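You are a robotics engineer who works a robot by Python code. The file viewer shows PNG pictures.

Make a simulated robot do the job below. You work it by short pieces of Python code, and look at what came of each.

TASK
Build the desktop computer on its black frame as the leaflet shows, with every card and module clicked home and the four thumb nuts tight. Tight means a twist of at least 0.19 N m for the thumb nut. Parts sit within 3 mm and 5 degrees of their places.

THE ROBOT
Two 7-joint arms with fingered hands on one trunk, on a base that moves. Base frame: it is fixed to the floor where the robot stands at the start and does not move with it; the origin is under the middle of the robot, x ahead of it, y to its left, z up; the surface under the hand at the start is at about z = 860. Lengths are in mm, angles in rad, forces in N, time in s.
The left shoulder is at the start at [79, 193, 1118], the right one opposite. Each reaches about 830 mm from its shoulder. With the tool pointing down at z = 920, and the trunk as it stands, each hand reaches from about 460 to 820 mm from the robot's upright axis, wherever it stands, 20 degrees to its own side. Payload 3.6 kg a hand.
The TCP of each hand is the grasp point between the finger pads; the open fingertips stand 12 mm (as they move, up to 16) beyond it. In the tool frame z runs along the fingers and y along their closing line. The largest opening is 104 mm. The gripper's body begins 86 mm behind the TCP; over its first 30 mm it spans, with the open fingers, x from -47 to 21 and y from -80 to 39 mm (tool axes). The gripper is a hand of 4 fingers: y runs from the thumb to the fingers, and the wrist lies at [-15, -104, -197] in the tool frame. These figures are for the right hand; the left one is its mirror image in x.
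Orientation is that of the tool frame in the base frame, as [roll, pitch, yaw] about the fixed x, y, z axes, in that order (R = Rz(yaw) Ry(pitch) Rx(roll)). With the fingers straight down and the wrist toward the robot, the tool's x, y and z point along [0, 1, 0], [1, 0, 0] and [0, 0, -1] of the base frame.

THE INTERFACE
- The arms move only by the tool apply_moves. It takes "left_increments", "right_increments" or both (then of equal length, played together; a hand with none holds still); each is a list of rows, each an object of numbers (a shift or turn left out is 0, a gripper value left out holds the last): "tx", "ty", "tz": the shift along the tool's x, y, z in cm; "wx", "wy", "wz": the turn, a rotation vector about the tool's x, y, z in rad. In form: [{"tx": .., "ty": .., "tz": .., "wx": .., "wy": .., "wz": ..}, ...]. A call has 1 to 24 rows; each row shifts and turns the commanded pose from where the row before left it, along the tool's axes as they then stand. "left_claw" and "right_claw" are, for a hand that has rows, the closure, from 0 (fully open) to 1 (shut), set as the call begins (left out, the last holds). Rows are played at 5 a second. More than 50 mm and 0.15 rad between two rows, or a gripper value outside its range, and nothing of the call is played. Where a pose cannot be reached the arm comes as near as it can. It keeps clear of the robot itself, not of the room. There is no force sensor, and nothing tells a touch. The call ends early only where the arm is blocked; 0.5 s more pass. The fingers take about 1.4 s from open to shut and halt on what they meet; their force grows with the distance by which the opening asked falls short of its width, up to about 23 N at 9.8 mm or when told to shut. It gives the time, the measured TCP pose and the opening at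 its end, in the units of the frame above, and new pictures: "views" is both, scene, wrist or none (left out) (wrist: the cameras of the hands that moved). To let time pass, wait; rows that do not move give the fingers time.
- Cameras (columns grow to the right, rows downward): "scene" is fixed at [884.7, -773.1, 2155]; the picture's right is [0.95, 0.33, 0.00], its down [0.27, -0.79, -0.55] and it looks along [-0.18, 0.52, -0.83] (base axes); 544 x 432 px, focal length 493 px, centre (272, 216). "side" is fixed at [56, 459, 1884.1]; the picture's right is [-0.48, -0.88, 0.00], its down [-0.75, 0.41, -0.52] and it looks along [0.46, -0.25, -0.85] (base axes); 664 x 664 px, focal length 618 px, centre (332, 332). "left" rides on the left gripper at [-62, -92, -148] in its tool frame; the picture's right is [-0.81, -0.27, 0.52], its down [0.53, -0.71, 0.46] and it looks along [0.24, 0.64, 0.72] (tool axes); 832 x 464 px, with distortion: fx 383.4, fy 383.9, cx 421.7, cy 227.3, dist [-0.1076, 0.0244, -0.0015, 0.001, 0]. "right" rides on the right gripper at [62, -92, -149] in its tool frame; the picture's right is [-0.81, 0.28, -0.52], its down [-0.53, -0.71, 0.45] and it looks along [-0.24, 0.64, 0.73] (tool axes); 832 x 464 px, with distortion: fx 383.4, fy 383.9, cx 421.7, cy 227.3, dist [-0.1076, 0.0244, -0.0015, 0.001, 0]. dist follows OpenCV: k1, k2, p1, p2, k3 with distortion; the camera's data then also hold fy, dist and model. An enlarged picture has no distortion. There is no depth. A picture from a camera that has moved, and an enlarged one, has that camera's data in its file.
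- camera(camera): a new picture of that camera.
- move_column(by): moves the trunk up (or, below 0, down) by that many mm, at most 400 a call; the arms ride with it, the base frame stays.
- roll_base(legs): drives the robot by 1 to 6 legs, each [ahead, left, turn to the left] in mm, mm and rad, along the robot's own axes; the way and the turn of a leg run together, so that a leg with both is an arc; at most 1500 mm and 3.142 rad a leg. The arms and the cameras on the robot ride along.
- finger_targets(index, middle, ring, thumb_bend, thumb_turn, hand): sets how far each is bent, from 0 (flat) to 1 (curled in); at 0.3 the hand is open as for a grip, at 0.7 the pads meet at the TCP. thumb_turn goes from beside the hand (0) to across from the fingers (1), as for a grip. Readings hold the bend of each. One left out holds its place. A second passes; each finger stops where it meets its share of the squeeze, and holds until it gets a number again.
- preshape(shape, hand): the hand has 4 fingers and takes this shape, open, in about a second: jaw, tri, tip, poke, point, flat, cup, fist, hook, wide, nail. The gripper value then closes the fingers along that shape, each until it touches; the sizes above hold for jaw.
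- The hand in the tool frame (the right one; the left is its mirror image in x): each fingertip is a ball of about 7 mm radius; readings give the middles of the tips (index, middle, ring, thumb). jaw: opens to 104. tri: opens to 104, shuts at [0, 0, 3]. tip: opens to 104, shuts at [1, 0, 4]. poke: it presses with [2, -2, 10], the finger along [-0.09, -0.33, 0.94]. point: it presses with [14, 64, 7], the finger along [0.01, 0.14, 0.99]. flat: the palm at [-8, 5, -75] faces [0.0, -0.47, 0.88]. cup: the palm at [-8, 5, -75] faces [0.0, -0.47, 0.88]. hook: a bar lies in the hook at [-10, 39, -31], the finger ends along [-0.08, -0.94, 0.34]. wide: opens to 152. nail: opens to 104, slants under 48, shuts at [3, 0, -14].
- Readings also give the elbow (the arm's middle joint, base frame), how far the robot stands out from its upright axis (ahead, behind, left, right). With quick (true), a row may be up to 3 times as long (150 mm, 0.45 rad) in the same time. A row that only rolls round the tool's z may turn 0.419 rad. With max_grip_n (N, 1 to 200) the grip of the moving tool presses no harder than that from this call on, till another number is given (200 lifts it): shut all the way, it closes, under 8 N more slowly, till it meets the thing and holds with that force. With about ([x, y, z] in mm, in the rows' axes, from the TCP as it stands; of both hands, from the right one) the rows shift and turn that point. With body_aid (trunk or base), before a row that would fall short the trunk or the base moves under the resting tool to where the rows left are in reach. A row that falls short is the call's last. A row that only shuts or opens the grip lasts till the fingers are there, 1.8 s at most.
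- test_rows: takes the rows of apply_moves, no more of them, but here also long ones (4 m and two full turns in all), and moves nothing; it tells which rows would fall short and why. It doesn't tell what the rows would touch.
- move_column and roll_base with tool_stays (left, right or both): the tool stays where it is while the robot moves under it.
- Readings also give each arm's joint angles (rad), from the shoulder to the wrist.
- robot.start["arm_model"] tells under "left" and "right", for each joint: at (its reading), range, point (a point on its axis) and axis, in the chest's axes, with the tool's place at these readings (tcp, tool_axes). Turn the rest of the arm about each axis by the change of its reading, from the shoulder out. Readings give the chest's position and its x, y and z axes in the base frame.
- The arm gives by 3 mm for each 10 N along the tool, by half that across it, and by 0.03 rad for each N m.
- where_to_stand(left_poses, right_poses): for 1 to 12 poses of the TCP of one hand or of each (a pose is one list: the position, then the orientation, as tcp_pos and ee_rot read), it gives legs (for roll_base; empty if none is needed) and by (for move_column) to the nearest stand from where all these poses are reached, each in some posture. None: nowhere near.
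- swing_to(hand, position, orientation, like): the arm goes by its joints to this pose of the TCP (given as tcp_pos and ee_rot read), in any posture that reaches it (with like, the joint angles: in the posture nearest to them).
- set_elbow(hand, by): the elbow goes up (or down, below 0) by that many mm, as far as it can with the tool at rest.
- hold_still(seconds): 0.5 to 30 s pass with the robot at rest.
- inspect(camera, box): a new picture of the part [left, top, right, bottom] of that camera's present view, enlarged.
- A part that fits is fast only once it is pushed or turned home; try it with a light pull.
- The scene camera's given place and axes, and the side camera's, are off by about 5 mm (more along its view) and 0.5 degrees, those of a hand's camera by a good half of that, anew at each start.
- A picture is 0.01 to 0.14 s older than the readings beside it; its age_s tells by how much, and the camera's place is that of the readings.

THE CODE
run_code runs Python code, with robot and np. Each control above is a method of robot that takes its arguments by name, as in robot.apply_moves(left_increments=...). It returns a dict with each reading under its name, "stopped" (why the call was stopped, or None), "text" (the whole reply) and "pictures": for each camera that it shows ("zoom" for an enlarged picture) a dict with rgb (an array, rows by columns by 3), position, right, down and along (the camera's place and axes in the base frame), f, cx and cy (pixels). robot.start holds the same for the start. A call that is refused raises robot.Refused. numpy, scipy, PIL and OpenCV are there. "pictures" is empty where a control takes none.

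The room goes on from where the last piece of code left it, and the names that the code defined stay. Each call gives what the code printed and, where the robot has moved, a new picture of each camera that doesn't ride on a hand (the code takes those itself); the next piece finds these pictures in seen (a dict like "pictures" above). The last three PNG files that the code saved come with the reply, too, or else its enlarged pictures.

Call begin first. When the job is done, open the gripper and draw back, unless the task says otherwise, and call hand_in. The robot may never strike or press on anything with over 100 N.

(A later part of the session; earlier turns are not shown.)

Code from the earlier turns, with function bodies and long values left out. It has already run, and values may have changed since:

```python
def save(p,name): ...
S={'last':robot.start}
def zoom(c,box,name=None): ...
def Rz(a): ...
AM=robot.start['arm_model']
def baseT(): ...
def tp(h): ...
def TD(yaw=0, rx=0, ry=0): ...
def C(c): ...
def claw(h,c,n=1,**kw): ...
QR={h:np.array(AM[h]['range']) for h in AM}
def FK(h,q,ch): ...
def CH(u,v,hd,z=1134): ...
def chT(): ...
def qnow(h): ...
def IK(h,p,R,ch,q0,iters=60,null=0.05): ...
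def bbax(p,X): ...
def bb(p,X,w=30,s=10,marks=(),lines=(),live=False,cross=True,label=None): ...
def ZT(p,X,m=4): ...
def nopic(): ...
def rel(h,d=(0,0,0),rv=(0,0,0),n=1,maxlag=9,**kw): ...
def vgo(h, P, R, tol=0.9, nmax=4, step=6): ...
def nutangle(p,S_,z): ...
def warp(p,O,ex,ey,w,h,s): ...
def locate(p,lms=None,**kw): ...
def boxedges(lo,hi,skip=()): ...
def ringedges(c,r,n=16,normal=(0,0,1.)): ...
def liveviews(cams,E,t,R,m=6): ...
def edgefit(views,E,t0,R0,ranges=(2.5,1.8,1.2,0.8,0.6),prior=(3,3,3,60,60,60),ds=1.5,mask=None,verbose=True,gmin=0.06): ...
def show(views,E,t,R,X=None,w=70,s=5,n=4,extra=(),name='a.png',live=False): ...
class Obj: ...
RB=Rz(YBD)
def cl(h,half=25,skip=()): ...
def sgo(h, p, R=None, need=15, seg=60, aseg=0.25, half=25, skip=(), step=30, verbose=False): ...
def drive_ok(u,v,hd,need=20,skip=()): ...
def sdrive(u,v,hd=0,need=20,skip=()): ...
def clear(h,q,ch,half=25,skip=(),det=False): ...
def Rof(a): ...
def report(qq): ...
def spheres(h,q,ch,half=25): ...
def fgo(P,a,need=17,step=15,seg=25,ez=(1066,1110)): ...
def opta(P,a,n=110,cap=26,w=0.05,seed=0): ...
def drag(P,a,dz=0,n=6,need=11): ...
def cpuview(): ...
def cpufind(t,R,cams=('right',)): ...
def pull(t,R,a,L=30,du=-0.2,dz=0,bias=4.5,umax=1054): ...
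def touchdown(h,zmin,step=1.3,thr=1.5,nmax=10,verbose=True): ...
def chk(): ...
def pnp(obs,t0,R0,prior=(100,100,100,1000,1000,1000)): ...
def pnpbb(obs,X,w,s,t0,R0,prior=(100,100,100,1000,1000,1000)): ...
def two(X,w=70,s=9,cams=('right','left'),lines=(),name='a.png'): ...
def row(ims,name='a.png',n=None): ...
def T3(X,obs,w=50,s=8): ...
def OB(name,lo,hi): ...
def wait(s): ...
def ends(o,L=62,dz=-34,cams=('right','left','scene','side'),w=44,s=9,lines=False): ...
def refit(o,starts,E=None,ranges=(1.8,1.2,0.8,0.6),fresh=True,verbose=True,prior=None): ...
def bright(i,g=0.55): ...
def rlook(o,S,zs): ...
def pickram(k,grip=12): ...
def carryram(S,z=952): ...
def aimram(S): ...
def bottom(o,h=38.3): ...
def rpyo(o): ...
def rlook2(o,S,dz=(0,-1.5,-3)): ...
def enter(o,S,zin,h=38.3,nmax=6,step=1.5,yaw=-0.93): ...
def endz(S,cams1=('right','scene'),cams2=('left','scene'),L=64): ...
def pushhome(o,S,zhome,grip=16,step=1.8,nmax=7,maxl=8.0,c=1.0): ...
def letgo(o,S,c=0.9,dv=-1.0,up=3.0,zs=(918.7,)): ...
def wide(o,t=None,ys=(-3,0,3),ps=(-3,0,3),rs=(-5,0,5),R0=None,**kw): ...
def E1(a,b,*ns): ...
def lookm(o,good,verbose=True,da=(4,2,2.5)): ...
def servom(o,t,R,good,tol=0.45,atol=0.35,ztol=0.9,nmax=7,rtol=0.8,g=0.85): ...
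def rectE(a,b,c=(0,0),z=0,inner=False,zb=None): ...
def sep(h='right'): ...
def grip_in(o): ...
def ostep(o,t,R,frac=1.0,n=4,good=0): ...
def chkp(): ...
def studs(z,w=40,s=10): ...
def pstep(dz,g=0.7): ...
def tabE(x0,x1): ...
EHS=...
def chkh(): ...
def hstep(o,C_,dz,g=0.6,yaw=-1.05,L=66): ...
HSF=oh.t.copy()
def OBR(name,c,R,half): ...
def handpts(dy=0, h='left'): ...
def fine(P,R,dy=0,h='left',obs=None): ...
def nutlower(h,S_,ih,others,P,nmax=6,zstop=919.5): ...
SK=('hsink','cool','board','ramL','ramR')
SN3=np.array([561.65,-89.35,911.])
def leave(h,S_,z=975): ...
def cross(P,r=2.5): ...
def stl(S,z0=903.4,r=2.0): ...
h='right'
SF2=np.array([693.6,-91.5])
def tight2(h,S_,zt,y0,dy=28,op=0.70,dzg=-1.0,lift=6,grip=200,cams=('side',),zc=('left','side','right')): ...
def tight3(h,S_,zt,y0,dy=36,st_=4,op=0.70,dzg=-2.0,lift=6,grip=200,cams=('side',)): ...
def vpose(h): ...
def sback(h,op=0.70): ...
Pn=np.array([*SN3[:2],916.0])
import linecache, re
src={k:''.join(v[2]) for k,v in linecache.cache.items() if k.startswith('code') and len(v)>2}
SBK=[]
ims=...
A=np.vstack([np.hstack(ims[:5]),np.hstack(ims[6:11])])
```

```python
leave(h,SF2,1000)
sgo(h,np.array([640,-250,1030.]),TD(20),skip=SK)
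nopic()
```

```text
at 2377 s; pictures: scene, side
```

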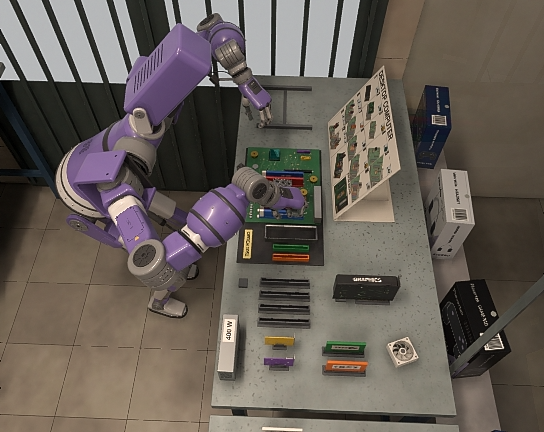

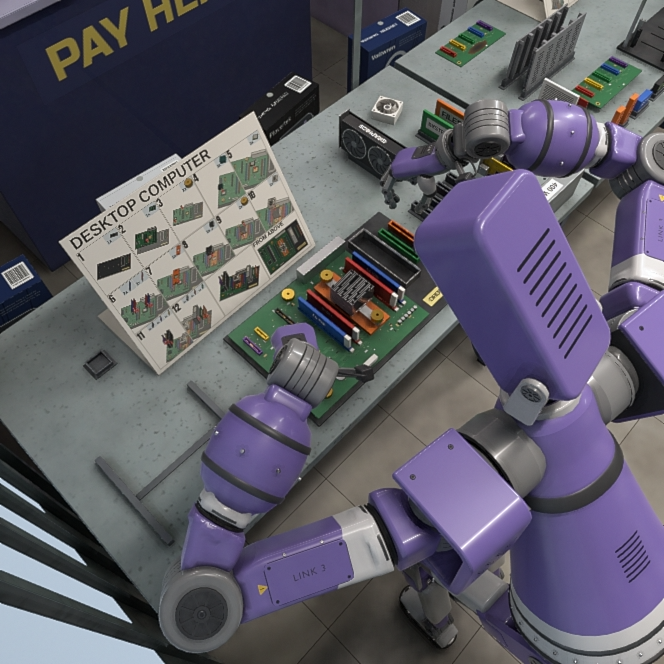

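```python
import types
def getsrc(name):
    out=None
    for k in sorted(src,key=lambda k:int(k[4:])):
        m=re.search(r'^(def|class) %s\b.*?(?=^\S|\Z)'%name,src[k].split('\n',0)[0],re.S|re.M) if False else None
        L=src[k].splitlines()
        for i,l in enumerate(L):
            if re.match(r'(def|class) %s\b'%name,l):
                j=i+1
                while j<len(L) and (L[j].startswith(' ') or not L[j].strip()): j+=1
                out='\n'.join(L[i:j])
    return out
for n in ('Obj','refit','lookm','servom','ostep','hstep','grip_in','rpyo','bottom','enter','pushhome','letgo','ends','endz','touchdown','park','sdrive','best_post','simpath','cl','go','rel','turn','claw','shape','lag','sync','OB','OBR','E1'):
    print(getsrc(n))
nopic()
```

```text
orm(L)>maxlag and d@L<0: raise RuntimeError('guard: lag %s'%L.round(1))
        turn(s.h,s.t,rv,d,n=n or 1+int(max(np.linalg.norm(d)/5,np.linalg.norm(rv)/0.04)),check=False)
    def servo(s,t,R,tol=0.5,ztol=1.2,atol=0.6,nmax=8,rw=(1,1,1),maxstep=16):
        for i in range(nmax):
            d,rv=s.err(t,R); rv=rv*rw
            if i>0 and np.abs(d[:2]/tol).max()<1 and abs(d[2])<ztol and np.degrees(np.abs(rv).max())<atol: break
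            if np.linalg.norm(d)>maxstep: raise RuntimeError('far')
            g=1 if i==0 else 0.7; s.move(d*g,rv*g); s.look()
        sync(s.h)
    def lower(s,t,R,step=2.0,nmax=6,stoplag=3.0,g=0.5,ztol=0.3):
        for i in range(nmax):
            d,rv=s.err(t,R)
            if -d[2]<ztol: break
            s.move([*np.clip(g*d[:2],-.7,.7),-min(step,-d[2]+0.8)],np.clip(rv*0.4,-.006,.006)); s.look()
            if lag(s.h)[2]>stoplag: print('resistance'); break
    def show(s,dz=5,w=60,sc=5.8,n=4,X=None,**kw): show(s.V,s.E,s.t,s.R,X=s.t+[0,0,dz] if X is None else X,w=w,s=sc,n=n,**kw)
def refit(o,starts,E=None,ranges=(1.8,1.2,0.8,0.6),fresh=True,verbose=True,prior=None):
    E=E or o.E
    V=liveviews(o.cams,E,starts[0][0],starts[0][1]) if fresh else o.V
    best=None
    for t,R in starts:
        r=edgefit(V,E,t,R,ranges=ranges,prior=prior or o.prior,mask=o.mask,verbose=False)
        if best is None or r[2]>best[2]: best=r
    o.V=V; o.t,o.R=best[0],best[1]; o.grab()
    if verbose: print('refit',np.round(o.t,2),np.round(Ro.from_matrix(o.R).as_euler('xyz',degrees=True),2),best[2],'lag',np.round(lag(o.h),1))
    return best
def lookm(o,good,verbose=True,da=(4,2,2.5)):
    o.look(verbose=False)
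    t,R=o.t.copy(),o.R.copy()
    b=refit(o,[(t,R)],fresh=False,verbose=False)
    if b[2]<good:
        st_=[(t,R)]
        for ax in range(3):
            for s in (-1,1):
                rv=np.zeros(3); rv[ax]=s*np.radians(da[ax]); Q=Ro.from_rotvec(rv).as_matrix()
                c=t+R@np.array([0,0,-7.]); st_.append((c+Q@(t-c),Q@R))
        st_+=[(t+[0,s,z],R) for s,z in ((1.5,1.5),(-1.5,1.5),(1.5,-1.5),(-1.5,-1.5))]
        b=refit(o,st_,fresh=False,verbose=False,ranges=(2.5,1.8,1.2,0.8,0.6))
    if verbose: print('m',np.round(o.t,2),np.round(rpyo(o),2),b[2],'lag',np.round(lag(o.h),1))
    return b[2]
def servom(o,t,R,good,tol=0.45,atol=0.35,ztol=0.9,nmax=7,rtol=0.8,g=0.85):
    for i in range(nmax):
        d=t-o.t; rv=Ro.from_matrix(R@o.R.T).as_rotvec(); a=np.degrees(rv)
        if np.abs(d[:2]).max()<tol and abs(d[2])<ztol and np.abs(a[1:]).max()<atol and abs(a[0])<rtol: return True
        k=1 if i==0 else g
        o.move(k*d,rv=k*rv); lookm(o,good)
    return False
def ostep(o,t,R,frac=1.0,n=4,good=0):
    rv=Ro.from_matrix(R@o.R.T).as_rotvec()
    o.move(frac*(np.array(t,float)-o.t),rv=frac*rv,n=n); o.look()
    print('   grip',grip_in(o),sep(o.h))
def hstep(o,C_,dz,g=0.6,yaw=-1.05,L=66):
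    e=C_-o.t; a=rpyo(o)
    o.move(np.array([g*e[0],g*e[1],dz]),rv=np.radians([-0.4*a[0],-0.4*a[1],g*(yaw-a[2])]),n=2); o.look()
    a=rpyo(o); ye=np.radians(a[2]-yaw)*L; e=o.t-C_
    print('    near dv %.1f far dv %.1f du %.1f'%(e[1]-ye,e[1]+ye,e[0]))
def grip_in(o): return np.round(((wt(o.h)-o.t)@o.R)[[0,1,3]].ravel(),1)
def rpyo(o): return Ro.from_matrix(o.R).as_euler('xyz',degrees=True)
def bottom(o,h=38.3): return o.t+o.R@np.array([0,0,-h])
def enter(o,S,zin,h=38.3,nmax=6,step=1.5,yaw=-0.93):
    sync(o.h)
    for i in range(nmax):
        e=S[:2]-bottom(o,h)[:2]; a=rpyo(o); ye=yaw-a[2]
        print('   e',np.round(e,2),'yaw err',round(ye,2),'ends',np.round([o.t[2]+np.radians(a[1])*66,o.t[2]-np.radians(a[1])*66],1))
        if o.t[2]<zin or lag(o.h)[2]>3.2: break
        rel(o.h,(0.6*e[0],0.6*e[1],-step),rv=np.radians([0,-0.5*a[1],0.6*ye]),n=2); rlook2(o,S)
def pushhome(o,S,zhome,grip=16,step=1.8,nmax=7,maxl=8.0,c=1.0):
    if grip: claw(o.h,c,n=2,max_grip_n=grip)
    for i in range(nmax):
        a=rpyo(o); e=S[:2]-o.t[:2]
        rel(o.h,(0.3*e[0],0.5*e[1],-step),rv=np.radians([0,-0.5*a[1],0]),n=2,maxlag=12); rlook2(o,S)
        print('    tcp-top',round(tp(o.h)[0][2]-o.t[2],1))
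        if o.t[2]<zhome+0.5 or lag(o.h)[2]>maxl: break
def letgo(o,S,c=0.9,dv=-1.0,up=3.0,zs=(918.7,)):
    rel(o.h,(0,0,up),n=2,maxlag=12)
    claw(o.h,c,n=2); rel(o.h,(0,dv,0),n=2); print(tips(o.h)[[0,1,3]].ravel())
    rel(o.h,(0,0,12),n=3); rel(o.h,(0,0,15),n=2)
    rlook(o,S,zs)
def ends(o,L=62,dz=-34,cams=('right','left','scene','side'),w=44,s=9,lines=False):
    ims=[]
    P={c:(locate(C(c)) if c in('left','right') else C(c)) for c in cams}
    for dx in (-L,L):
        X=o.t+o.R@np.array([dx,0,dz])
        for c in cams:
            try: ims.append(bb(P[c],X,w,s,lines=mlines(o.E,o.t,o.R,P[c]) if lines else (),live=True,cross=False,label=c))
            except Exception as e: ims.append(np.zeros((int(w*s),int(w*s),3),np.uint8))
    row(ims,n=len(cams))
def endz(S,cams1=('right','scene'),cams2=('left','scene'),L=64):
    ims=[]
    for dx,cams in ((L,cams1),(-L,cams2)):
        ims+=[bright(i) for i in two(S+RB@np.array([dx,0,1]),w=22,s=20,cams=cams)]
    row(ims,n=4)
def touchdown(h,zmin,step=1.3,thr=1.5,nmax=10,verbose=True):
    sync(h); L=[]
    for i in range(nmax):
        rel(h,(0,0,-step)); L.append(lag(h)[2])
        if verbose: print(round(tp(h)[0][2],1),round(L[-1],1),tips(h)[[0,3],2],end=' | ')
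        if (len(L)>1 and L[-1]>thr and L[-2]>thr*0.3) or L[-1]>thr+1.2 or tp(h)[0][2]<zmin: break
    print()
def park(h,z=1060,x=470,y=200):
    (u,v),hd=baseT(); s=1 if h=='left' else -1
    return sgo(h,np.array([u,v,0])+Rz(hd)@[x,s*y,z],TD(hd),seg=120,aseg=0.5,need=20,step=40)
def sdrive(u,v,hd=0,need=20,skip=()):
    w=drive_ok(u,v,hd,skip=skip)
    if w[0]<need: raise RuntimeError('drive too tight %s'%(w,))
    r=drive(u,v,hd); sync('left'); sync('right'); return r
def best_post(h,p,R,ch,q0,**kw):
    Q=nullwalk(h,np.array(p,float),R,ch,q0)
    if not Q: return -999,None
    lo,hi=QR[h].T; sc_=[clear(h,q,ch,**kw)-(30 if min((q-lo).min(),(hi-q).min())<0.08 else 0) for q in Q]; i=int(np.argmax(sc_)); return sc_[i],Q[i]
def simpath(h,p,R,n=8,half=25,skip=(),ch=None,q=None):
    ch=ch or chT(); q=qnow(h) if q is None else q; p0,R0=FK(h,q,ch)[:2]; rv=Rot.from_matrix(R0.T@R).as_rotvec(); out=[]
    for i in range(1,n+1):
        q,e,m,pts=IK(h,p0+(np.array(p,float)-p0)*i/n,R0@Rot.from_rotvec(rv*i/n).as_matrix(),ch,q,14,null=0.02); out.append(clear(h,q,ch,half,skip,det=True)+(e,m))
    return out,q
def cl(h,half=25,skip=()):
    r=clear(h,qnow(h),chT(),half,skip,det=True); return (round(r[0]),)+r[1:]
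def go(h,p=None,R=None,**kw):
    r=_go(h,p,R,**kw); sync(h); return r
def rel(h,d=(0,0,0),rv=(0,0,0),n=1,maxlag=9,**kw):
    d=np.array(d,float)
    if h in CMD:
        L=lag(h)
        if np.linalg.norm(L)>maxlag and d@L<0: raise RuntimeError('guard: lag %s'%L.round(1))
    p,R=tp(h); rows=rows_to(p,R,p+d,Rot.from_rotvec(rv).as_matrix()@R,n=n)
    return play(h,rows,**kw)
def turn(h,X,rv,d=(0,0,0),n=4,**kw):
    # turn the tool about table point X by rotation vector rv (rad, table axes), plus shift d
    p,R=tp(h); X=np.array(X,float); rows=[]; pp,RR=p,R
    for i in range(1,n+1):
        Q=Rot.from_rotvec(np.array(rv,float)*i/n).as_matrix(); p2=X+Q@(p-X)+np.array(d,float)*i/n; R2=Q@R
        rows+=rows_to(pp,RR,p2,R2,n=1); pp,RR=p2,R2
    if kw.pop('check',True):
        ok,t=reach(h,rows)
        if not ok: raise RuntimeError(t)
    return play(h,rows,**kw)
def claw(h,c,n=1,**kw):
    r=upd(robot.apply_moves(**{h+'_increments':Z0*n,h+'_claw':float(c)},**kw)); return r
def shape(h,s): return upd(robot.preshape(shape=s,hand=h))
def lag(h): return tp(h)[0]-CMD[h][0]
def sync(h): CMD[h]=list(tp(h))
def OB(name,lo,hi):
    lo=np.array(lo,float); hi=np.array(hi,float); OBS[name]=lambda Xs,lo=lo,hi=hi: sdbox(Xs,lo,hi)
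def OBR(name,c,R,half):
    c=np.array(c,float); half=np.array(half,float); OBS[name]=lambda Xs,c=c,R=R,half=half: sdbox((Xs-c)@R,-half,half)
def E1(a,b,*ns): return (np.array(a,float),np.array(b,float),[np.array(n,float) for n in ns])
at 2377 s; pictures: none, as the robot has not moved
```

```python
print(getsrc('Obj')[:1500])
q=locate(C('left')); q2=locate(C('right'))
row([q['rgb'],q2['rgb']],'a.png')
z=zoom('side',[150,195,310,350]); save(z['rgb'],'b.png'); print(z['rgb'].shape)
```

```text
class Obj:
    def __init__(s,h,E,t,R,cams,mask=None,minl=40,prior=(2,2,2,30,30,30),ranges=(2,1.4,1,0.7,0.6),ds=1.5):
        s.h,s.E,s.t,s.R,s.cams,s.mask,s.minl,s.prior,s.ranges,s.ds=h,E,np.array(t,float),R,cams,mask,minl,prior,ranges,ds; s.grab()
    def hand(s): return locate(C(s.h))['tcp']
    def grab(s,hp=None):
        p,R=hp or s.hand(); s.rel=(R.T@(s.t-p),R.T@s.R)
    def look(s,held=True,verbose=True,**kw):
        if held:
            hp=s.hand(); t,R=hp[0]+hp[1]@s.rel[0],hp[1]@s.rel[1]
        else: t,R=s.t,s.R
        s.V=liveviews(s.cams,s.E,t,R,m=12); a=dict(mask=s.mask,prior=s.prior,ranges=s.ranges,ds=s.ds); a.update(kw)
        t2,R2,inl=edgefit(s.V,s.E,t,R,verbose=False,**a)
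        if verbose: print('obj',t2.round(2),'rpy',Rot.from_matrix(R2).as_euler('xyz',degrees=True).round(2),'inl',inl,'slip',(t2-t).round(1),'lag',lag(s.h).round(1))
        if inl<s.minl or np.linalg.norm(t2-t)>5: raise RuntimeError('bad fit')
        s.t,s.R=t2,R2
        if held: s.grab(hp)
        return s.t
    def err(s,t,R): return np.array(t,float)-s.t,Rot.from_matrix(R@s.R.T).as_rotvec()
    def move(s,d,rv=(0,0,0),maxlag=9,n=None):
        d=np.array(d,float); L=lag(s.h)
        if np.linalg.norm(L)>maxlag and d@L<0: raise RuntimeError('guard: lag %s'%L.round(1))
        turn(s.h,s.t,rv,d,n=n or 1+int(max(np.linalg.norm(d)/5,np.linalg.norm(rv)/0.04)),check=False)
    def servo(s,t,R,tol=0.5,ztol=1.2,atol=0.6,nmax=8,rw=(1,1,1),maxstep=16):
        for i in range(nmax):
        
(664, 664, 3)
at 2377 s; pictures: a.png, b.png
```

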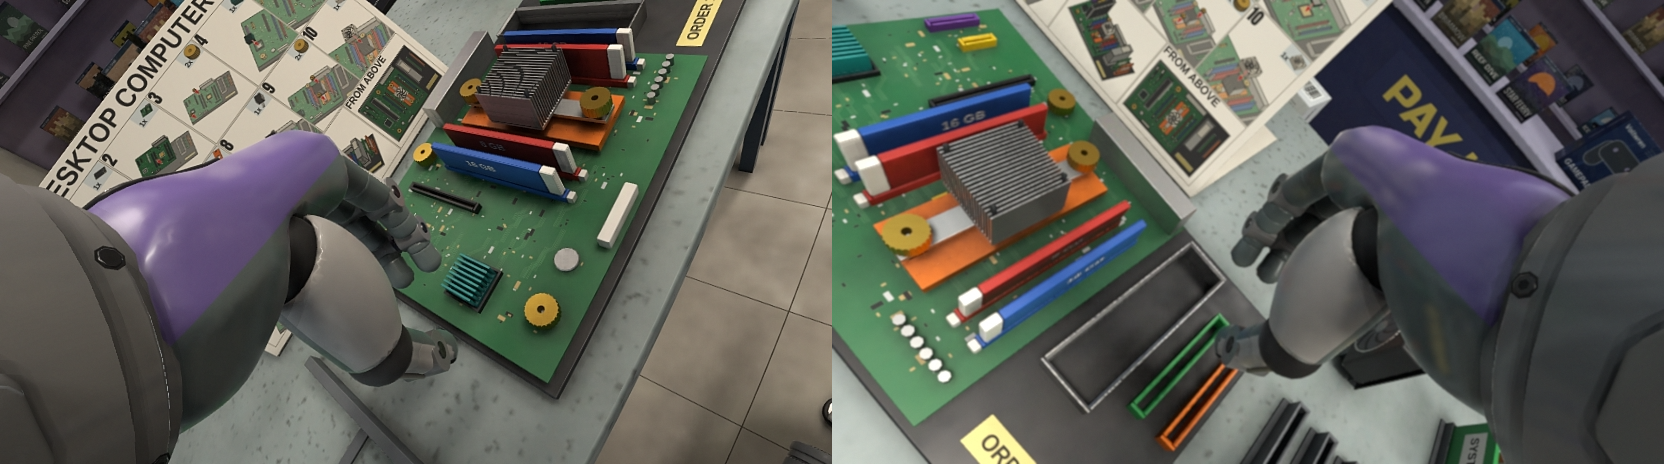

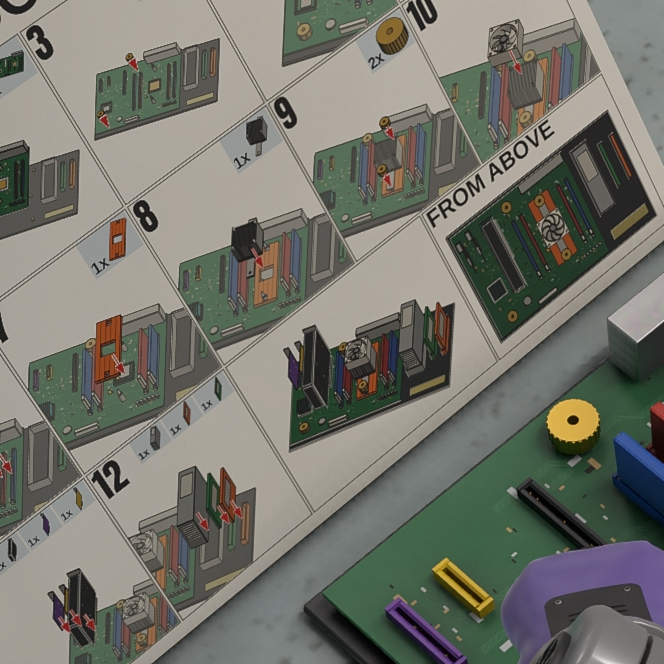

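```python
def leaf(p,v0,v1,s0,s1,sc=5):
    # s along slope up from z=900
    ey=-np.array([0.5,0,0.866]); O=np.array([810.6,v1,900])-ey*s1; ex=np.array([0,-1.,0])
    cs=[O,O+ex*(v1-v0),O+ey*(s1-s0),O+ex*(v1-v0)+ey*(s1-s0)]
    z=ZT(p,cs); return warp(z,O,ex,ey,v1-v0,s1-s0,sc)
a=leaf(C('side'),-160,-70,60,140,6); b=leaf(C('side'),-160,-60,-30,50,6); b2=leaf(q2,-160,-60,-30,50,6)
row([a,b,b2],'a.png')
row([bb(C(c),np.array([950,-580,880.]),110,5,live=True,cross=False) for c in ('scene','side')],'b.png')
```

```text
at 2377 s; pictures: a.png, b.png
```

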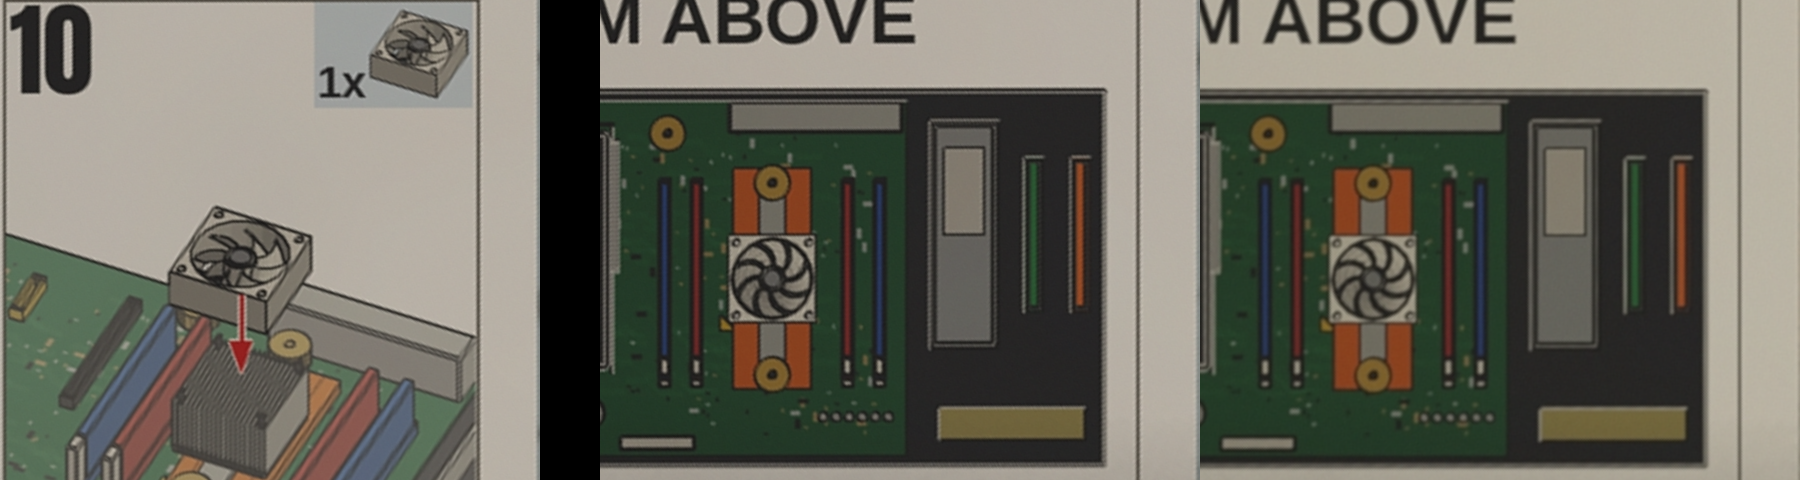

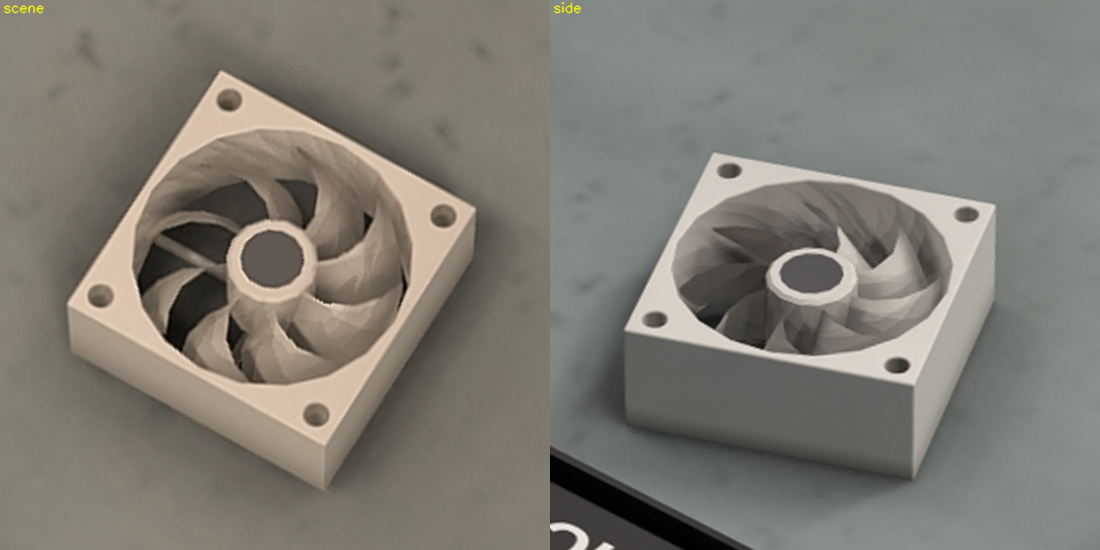

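```python
ps,pd=C('scene'),C('side'); X=np.array([950,-580,880.])
pts={'A':((221,70),(625-550,331)),'B':((476,208),(714-550,152)),'C':((326,445),(996-550,205)),'D':((67,304),(914-550,385))}
import itertools
sc_pts=[(221,70),(476,208),(326,445),(67,304)]; sd_pts=[(75,331),(164,152),(446,205),(364,385)]
for k in range(4):
    out=[T3(X,[(ps,sc_pts[i]),(pd,sd_pts[(i+k)%4])],110,5) for i in range(4)]
    print(k,[(o[0].round(1).tolist(),o[1]) for o in out])
nopic()
```

```text
0 [([968.9, -539.1, 883.0], [0.13, 0.13]), ([989.6, -595.0, 883.3], [0.03, 0.03]), ([934.0, -615.8, 882.9], [0.15, 0.15]), ([913.0, -559.9, 883.1], [0.03, 0.03])]
1 [([957.4, -554.0, 923.8], [0.08, 0.08]), ([959.3, -608.9, 891.9], [27.82, 27.82]), ([944.8, -602.6, 839.4], [0.53, 0.53]), ([940.9, -544.9, 877.9], [28.01, 28.01])]
2 [([928.8, -567.9, 931.4], [26.61, 26.61]), ([970.9, -595.5, 848.8], [29.14, 29.14]), ([974.4, -587.5, 833.5], [28.69, 28.69]), ([930.5, -559.6, 918.7], [27.32, 27.32])]
3 [([939.0, -553.7, 891.3], [27.83, 27.83]), ([1002.6, -580.9, 839.3], [0.26, 0.26]), ([962.4, -601.3, 877.5], [27.94, 27.94]), ([903.6, -573.9, 923.5], [0.37, 0.37])]
at 2377 s; pictures: none, as the robot has not moved
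```

```python
FANC=np.array([951.4,-577.45,883.1]); FANY=20.4
def fanview(p,c,yaw,dz=0,w=70,s=7):
    R=Rz(yaw); ex=-R[:,1]; ey=-R[:,0]; O=np.array(c)+[0,0,dz]-ex*w/2-ey*w/2
    z=ZT(p,[O,O+ex*w,O+ey*w,O+ex*w+ey*w]); return warp(z,O,ex,ey,w,w,s)
lf=leaf(C('side'),-97.5,-79.9,-5.3,12.3,27.9); lf2=leaf(q2,-97.5,-79.9,-5.3,12.3,27.9)
row([lf,fanview(ps,FANC,FANY,-3),fanview(pd,FANC,FANY,-3)],'a.png')
row([lf2,leaf(C('side'),-122.5,-96,83.5,110,18.5)],'b.png')
```

```text
at 2377 s; pictures: a.png, b.png
```

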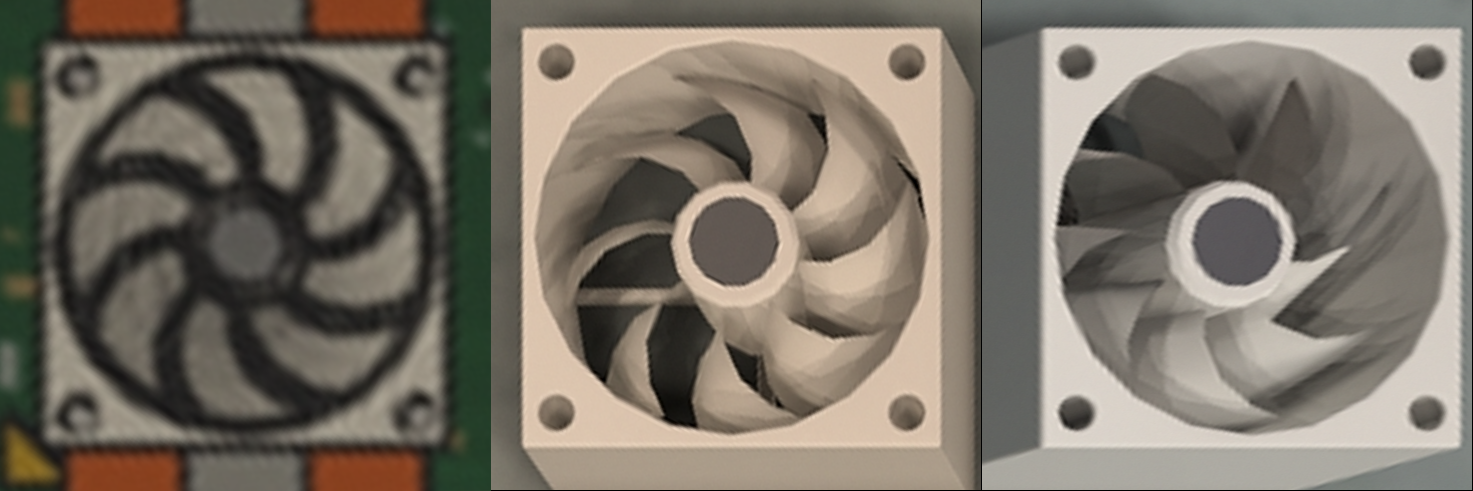

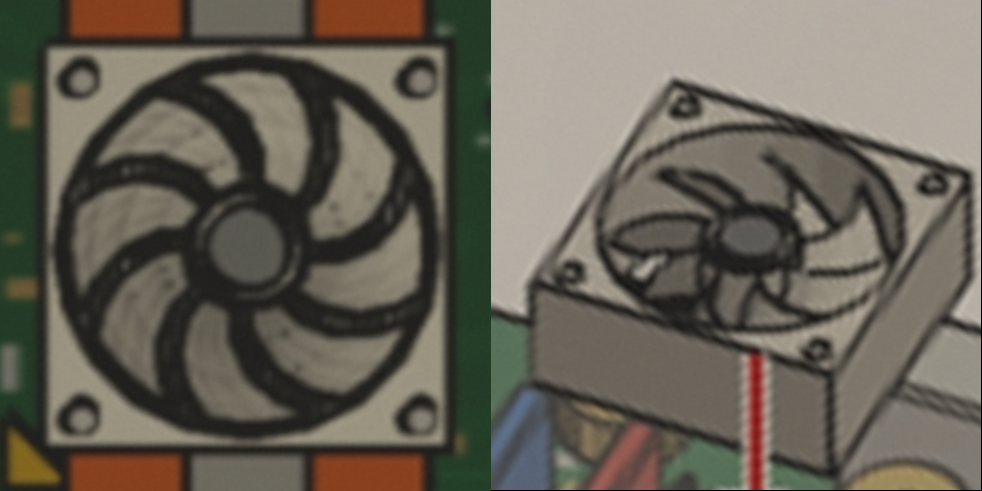

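```python
for n in ('CH','chT','drive_ok','drive','baseT','clear','IK','elbow','TD','nullwalk','_go','play'): print(getsrc(n))
print(baseT(), qnow('right').round(2), QR['right'].T.round(2))
V=[locate(C('right')),locate(C('left')),C('side'),C('scene')]
V=liveviews(('right','left','side'),EHS,HSF,RB,m=12)
r=edgefit(V,EHS,HSF,RB,prior=(1,1,1,10,10,10)); show(V,EHS,r[0],r[1],X=r[0]+[0,0,35],w=100,s=4,n=3)
```

```text
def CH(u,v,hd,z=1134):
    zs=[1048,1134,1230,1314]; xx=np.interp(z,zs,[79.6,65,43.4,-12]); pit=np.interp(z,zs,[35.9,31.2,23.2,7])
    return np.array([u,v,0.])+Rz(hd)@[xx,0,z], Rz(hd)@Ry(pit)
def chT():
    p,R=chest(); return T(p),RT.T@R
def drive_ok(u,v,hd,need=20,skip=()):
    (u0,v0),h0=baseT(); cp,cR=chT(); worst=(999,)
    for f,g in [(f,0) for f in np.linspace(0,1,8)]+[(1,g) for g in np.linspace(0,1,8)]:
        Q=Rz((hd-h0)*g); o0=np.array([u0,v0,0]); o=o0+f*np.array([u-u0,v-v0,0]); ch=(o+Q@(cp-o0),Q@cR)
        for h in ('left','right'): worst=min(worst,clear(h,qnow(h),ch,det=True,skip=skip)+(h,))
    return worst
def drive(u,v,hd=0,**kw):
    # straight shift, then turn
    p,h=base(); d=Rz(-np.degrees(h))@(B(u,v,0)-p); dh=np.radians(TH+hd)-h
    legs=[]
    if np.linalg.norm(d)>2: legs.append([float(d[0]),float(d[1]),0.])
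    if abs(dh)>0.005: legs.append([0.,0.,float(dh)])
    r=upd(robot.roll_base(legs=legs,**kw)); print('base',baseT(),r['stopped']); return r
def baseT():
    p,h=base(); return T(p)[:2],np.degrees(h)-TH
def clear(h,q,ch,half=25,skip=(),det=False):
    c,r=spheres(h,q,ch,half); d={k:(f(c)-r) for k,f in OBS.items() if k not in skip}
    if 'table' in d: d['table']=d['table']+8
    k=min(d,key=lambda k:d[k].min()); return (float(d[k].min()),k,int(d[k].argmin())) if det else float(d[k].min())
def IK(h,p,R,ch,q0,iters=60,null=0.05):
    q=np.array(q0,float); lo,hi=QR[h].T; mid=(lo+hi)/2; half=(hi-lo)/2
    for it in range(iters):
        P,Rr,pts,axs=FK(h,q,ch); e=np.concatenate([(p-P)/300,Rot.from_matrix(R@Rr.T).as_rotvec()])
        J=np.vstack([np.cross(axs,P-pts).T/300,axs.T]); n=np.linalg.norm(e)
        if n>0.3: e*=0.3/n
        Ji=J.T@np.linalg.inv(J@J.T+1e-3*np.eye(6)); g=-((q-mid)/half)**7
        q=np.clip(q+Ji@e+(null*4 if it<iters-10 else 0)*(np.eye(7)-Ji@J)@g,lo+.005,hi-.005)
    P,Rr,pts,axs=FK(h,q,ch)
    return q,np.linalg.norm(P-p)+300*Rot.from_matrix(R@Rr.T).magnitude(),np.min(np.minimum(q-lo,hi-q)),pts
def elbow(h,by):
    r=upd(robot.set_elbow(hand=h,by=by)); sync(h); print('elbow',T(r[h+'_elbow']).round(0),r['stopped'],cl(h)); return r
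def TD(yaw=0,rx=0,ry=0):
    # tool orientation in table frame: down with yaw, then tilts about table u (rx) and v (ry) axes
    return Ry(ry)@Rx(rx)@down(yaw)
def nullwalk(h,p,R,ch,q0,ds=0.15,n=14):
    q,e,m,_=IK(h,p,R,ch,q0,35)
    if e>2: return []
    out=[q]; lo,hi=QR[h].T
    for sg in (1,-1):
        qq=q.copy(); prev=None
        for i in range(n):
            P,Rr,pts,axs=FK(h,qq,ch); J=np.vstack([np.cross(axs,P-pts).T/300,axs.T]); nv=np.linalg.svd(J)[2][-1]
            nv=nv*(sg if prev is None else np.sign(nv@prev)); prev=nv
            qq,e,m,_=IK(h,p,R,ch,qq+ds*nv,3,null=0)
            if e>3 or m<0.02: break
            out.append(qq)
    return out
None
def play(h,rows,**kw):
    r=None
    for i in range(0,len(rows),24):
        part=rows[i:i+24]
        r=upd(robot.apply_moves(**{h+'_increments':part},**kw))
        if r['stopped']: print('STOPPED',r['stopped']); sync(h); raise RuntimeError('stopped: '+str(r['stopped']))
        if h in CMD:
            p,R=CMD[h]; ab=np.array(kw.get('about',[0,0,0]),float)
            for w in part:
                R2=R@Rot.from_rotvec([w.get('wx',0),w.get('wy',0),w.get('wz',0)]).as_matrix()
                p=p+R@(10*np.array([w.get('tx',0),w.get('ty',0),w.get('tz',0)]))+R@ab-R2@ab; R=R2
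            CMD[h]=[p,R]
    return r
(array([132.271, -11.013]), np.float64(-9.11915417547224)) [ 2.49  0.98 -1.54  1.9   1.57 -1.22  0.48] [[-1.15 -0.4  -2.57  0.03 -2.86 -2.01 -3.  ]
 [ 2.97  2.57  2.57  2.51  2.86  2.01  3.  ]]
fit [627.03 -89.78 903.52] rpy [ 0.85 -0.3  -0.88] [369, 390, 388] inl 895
at 2377 s; pictures: a.png
```

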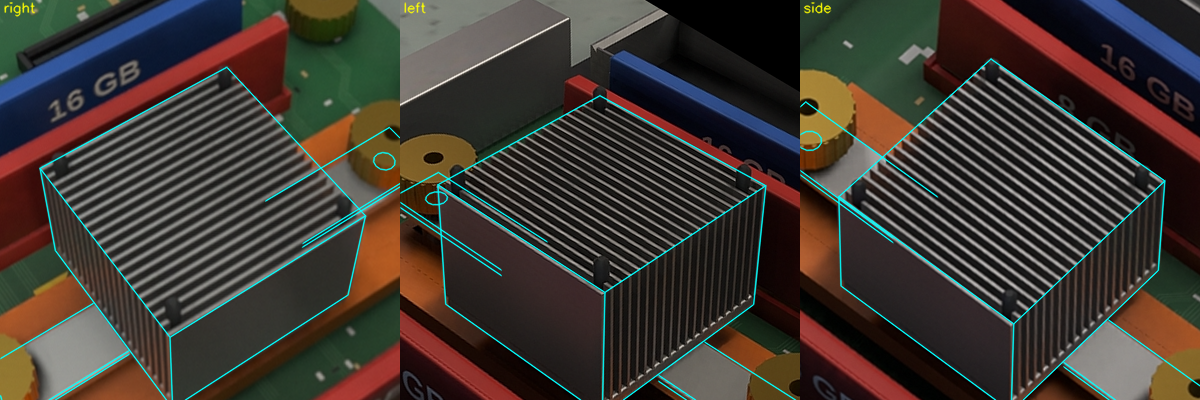

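```python
VV=[locate(C('right')),locate(C('left')),C('side')]
HT=np.array([627.2,-90.4,942.7]); ims=[]
PINS=[HT+RB@np.array([a*25,b*25,0]) for a,b in ((1,1),(1,-1),(-1,-1),(-1,1))]
def pinl(P,v):
    ex,ey=bbax(v,P); c=P+[0,0,4.0]
    return [[c+2*(np.cos(a)*ex+np.sin(a)*ey) for a in np.linspace(0,2*np.pi,25)]]
for v in VV:
    for P in PINS: ims.append(bright(bb(v,P+[0,0,4.0],12,20,live=True,lines=pinl(P,v))))
row(ims,'a.png',4)
```

```text
at 2377 s; pictures: a.png
```

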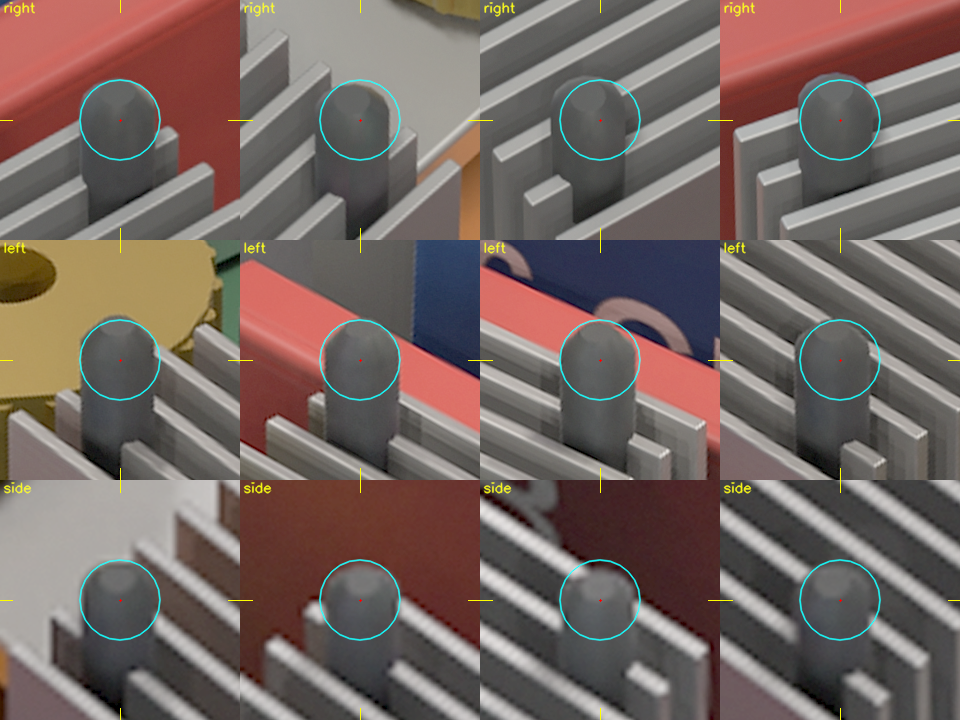

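```python
px=[[(118,99),(115,100),(108,97),(117,94)],[(118,86),(122,88),(119,90),(113,92)],[(117,98),(119,101),(118,103),(116,98)]]
PT=np.array([T3(P+[0,0,4.0],[(VV[k],px[k][i]) for k in range(3)],12,20)[0] for i,P in enumerate(PINS)])
print(PT.round(2),PT.mean(0).round(2))
d=(PT[0]+PT[1]-PT[2]-PT[3])/2; e=(PT[0]+PT[3]-PT[1]-PT[2])/2
print(np.linalg.norm(d),np.linalg.norm(e),np.degrees(np.arctan2(d[1],d[0])),np.degrees(np.arctan2(-e[0],e[1])),d[2],e[2])
Pf=np.array([951.4,-577.45,876.])
for (u,v,hd) in ((200,-380,-9),(230,-400,-9),(250,-420,0),(260,-450,0),(230,-350,-15)):
    for y in (20.4,-69.6,110.4):
        ch=CH(u,v,hd,1100)
        q,e_,m,_=IK('right',Pf,TD(y),ch,qnow('right'),80)
        print((u,v,hd),y,round(e_,1),round(m,2),clear('right',q,ch,45,('fan',),det=True),q.round(2))
    print('drive',drive_ok(u,v,hd))
nopic()
```

```text
[[ 652.65  -65.8   948.57]
 [ 651.59 -115.68  948.65]
 [ 601.47 -114.54  948.88]
 [ 602.7   -64.75  948.65]] [627.1  -90.19 948.69]
50.04643594904894 49.846801999643745 -1.2569676773684844 -1.3159711532086205 -0.1536562897292697 -0.15727435538497048
Traceback (most recent call last):
  File "code273", line 10, in <module>
    q,e_,m,_=IK('right',Pf,TD(y),ch,qnow('right'),80)
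             ~~^^^^^^^^^^^^^^^^^^^^^^^^^^^^^^^^^^^^^^
  File "code22", line 22, in IK
    P,Rr,pts,axs=FK(h,q,ch); e=np.concatenate([(p-P)/300,Rot.from_matrix(R@Rr.T).as_rotvec()])
                 ~~^^^^^^^^
  File "code22", line 11, in FK
    p=PT[h][i]; pts[i]=R@p+t; axs[i]=R@AX[h][i]; Ri=rod(AX[h][i],q[i]-QA[h][i]); t=t+R@(p-Ri@p); R=R@Ri
      ~~^^^
IndexError: only integers, slices (`:`), ellipsis (`...`), numpy.newaxis (`None`) and integer or boolean arrays are valid indices
at 2377 s; pictures: none, as the robot has not moved
```

```python
PINTOP=PT.copy()
print('\n'.join(src['code22'].splitlines()[:10]))
for k,s in src.items():
    for l in s.splitlines():
        if re.search(r'\bPT\b',l) and k!='code22': print(k,l[:200])
import dis
used=set()
def gl(code):
    for ins in dis.get_instructions(code):
        if ins.opname=='LOAD_GLOBAL': used.add(ins.argval)
    for c in code.co_consts:
        if isinstance(c,types.CodeType): gl(c)
for k,v in list(globals().items()):
    if isinstance(v,types.FunctionType) and v.__code__.co_filename.startswith('code'): gl(v.__code__)
for v in vars(Obj).values():
    if isinstance(v,types.FunctionType): gl(v.__code__)
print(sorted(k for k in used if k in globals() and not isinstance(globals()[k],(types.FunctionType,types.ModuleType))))
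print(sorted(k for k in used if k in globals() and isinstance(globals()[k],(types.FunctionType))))
nopic()
```

```text
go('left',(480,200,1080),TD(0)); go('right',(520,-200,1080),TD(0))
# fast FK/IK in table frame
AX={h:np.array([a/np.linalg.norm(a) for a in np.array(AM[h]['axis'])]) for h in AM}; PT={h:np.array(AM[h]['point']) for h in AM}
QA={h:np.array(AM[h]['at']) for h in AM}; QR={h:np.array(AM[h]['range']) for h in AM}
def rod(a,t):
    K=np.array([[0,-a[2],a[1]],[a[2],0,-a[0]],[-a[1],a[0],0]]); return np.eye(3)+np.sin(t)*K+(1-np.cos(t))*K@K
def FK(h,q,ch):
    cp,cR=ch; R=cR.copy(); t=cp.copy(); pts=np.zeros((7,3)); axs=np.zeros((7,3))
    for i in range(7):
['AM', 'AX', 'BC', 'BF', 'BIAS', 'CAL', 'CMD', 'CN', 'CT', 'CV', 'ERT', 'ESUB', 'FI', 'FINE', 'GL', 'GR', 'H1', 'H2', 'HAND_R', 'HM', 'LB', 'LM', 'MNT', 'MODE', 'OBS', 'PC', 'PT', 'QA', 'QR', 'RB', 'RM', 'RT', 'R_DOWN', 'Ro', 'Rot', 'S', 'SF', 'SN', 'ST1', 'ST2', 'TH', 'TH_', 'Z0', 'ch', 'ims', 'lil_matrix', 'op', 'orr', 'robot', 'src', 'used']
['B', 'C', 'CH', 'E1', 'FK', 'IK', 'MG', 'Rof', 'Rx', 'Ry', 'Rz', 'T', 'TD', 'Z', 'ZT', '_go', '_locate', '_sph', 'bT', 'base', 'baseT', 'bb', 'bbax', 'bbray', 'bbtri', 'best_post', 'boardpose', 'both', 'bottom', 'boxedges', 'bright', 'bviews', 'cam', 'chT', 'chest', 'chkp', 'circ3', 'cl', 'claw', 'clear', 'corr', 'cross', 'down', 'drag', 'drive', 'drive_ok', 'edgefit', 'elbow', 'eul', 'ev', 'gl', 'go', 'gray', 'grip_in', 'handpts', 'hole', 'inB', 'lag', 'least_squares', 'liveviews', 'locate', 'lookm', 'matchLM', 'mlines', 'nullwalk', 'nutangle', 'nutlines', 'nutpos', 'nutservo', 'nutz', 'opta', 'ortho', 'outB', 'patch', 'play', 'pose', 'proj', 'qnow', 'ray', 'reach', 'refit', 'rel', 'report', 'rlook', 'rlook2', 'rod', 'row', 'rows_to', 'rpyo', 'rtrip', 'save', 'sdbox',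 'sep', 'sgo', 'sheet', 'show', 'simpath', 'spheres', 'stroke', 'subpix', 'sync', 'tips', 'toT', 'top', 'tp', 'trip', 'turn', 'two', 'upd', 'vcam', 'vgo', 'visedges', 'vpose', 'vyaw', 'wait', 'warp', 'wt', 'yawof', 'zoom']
at 2377 s; pictures: none, as the robot has not moved
```

```python
PT={h_:np.array(AM[h_]['point']) for h_ in AM}
print([k for k,s in src.items() if re.search(r'^def (cross|stl|leaf|pinl|gl|sback|vpose|getsrc|fanview)\b',s,re.M)])
PROT={k:globals()[k] for k in used if k in globals() and k not in ('ch','ims','op','orr','src','used')}
def guard():
    for k,v in PROT.items():
        if globals().get(k) is not v and not isinstance(globals().get(k),types.FunctionType): print('RESTORED',k); globals()[k]=v
print(FK('right',qnow('right'),chT())[0],tp('right')[0],type(S))
Pf=np.array([951.4,-577.45,876.])
for (u,v,hd) in ((200,-380,-9),(230,-400,-9),(250,-420,0),(260,-450,0),(230,-350,-15)):
    for y in (20.4,-69.6,110.4):
        ch=CH(u,v,hd,1100)
        q,e_,m,_=IK('right',Pf,TD(y),ch,qnow('right'),80)
        print((u,v,hd),y,round(e_,1),round(m,2),clear('right',q,ch,45,('fan',),det=True),q.round(2))
    print('drive',drive_ok(u,v,hd))
nopic()
```

```text
['code7', 'code237', 'code238', 'code258']
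[ 639.578 -251.853 1029.436] [ 639.13  -251.932 1030.   ] <class 'dict'>
(200, -380, -9) 20.4 1.7 0.16 (25.147796266041155, 'table', 27) [ 2.09  0.   -1.28  0.19  1.51 -0.97 -0.41]
(200, -380, -9) -69.6 213.2 0.0 (-14.011432517417347, 'table', 27) [ 2.06 -0.4  -1.78  0.04  1.16 -1.32  1.21]
(200, -380, -9) 110.4 462.1 0.07 (28.103552671391412, 'gpu', 31) [ 2.29 -0.1  -1.38  0.34  1.79 -1.94 -2.44]
drive (43.03074963856574, 'fence', 5, 'left')
(230, -400, -9) 20.4 0.0 0.67 (25.000162981813332, 'table', 27) [ 2.04  0.27 -1.37  0.82  1.36 -0.98  0.03]
(230, -400, -9) -69.6 69.4 0.0 (20.71427292631131, 'table', 27) [ 2.11 -0.38 -1.61  0.04  0.95 -1.42  1.43]
(230, -400, -9) 110.4 370.1 0.1 (24.297781544441023, 'gpu', 31) [ 2.2  -0.07 -1.46  0.35  1.97 -1.9  -2.3 ]
drive (43.03074963856574, 'fence', 5, 'left')
(250, -420, 0) 20.4 0.0 0.95 (25.000162981813673, 'table', 27) [ 2.02  0.62 -1.39  1.24  1.26 -1.01  0.3 ]
(250, -420, 0) -69.6 0.0 0.35 (25.000162981812878, 'table', 27) [ 2.18  0.14 -1.75  0.77  1.1  -1.65  1.84]
(250, -420, 0) 110.4 267.5 0.0 (14.016665007419476, 'gpu', 26) [ 2.25 -0.08 -1.17  0.04  1.6  -1.85 -2.24]
drive (43.03074963856574, 'fence', 5, 'left')
(260, -450, 0) 20.4 0.0 0.95 (25.00016298181265, 'table', 27) [ 2.02  0.59 -1.4   1.31  1.2  -1.03  0.41]
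(260, -450, 0) -69.6 0.0 0.33 (25.000162981812764, 'table', 27) [ 2.2   0.1  -1.78  0.8   1.14 -1.68  1.9 ]
(260, -450, 0) 110.4 65.8 0.25 (13.930388704003633, 'ssd', 21) [ 2.05  0.21 -1.14  0.39  1.77 -1.76 -1.72]
drive (43.03074963856574, 'fence', 5, 'left')
(230, -350, -15) 20.4 0.0 0.4 (25.00016298183789, 'table', 27) [ 2.07  0.06 -1.31  0.44  1.49 -0.98 -0.3 ]
(230, -350, -15) -69.6 54.6 0.32 (17.696713442328324, 'ssd', 16) [ 2.19 -0.09 -1.78  0.62  1.1  -1.52  1.69]
(230, -350, -15) 110.4 354.1 0.0 (-21.077781345876758, 'gpu', 31) [ 2.21 -0.32 -1.34  0.04  1.82 -1.94 -2.27]
drive (43.03074963856574, 'fence', 5, 'left')
at 2377 s; pictures: none, as the robot has not moved
```

```python
print(re.search(r'^def cross.*?(?=^\S)',src['code7'],re.S|re.M).group(0))
print([k for k,s in src.items() if re.search(r'(?<![\w.])cross\(',s)])
HT=np.array([627.1,-90.2,942.7]); HY=-1.25
OB('hsink',(548,-122,879),(707,-58,949))
sgo('left',np.array([540,120,1040.]),TD(-20))
sgo('right',np.array([640,-250,1040.]),TD(10))
sdrive(250,-420,0)
print(tp('left')[0],tp('right')[0],chT()[0],cl('left'),cl('right'))
nopic()
```

```text
Traceback (most recent call last):
  File "code276", line 1, in <module>
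    print(re.search(r'^def cross.*?(?=^\S)',src['code7'],re.S|re.M).group(0))
          ^^^^^^^^^^^^^^^^^^^^^^^^^^^^^^^^^^^^^^^^^^^^^^^^^^^^^^^^^^^^^^^
AttributeError: 'NoneType' object has no attribute 'group'
at 2377 s; pictures: none, as the robot has not moved
```

```python
print([k for k,s in src.items() if re.search(r'(?<![\w.])cross\(',s)])
HT=np.array([627.1,-90.2,942.7]); HY=-1.25
OB('hsink',(548,-122,879),(707,-58,949))
sgo('left',np.array([540,120,1040.]),TD(-20))
sgo('right',np.array([640,-250,1040.]),TD(10))
sdrive(250,-420,0)
print(tp('left')[0],tp('right')[0],chT()[0],cl('left'),cl('right'))
nopic()
```

```text
['code237', 'code238']
base (array([ 252.991, -412.571]), np.float64(-0.4674914689968084)) None
[ 633.345 -223.136 1039.1  ] [ 787.441 -572.135 1040.8  ] [ 319.706 -415.322 1098.8  ] (128, 'board', 27) (96, 'ssd', 27)
at 2384 s; pictures: scene, side
```

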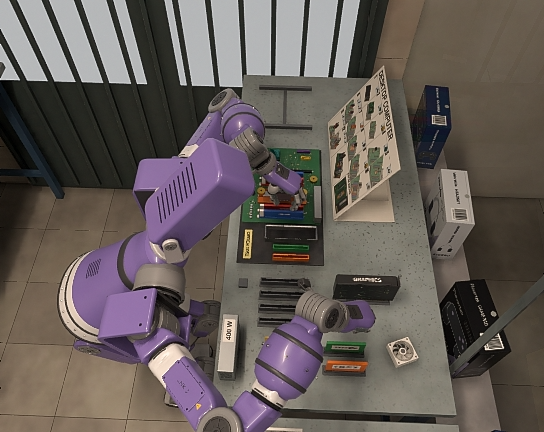

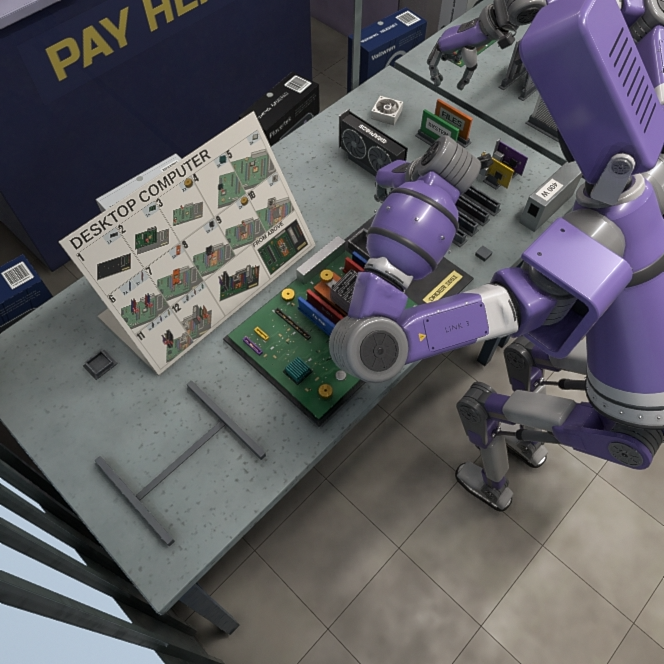

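```python
h='right'
claw(h,0.17,max_grip_n=12)
sgo(h,np.array([951.4,-577.45,1010.]),TD(20.4),half=45)
sgo(h,np.array([951.4,-577.45,925.]),TD(20.4),half=45,skip=('fan',))
EF=boxedges((-29.8,-29.8,-24),(29.8,29.8,0))+ringedges((0,0,0),28.0,24)
for a_ in (-25,25):
    for b_ in (-25,25): EF+=ringedges((a_,b_,0),2.45,8)
V=liveviews(('right','scene','side'),EF,FANC,Rz(FANY),m=12)
r=edgefit(V,EF,FANC,Rz(FANY),prior=(2,2,2,10,10,30)); show(V,EF,r[0],r[1],X=r[0]+[0,0,-5],w=110,s=4,n=3)
q=locate(C(h)); print(q['nLM'],q['tcp'][0],tp(h)[0],sep(h))
```

```text
fit [ 951.32 -577.55  883.03] rpy [-0.09 -0.02 20.32] [222, 212, 409] inl 727
0 [ 953.118 -576.443  926.3  ] [ 953.118 -576.443  926.3  ] 102.0
at 2389 s; pictures: scene, side, a.png
```

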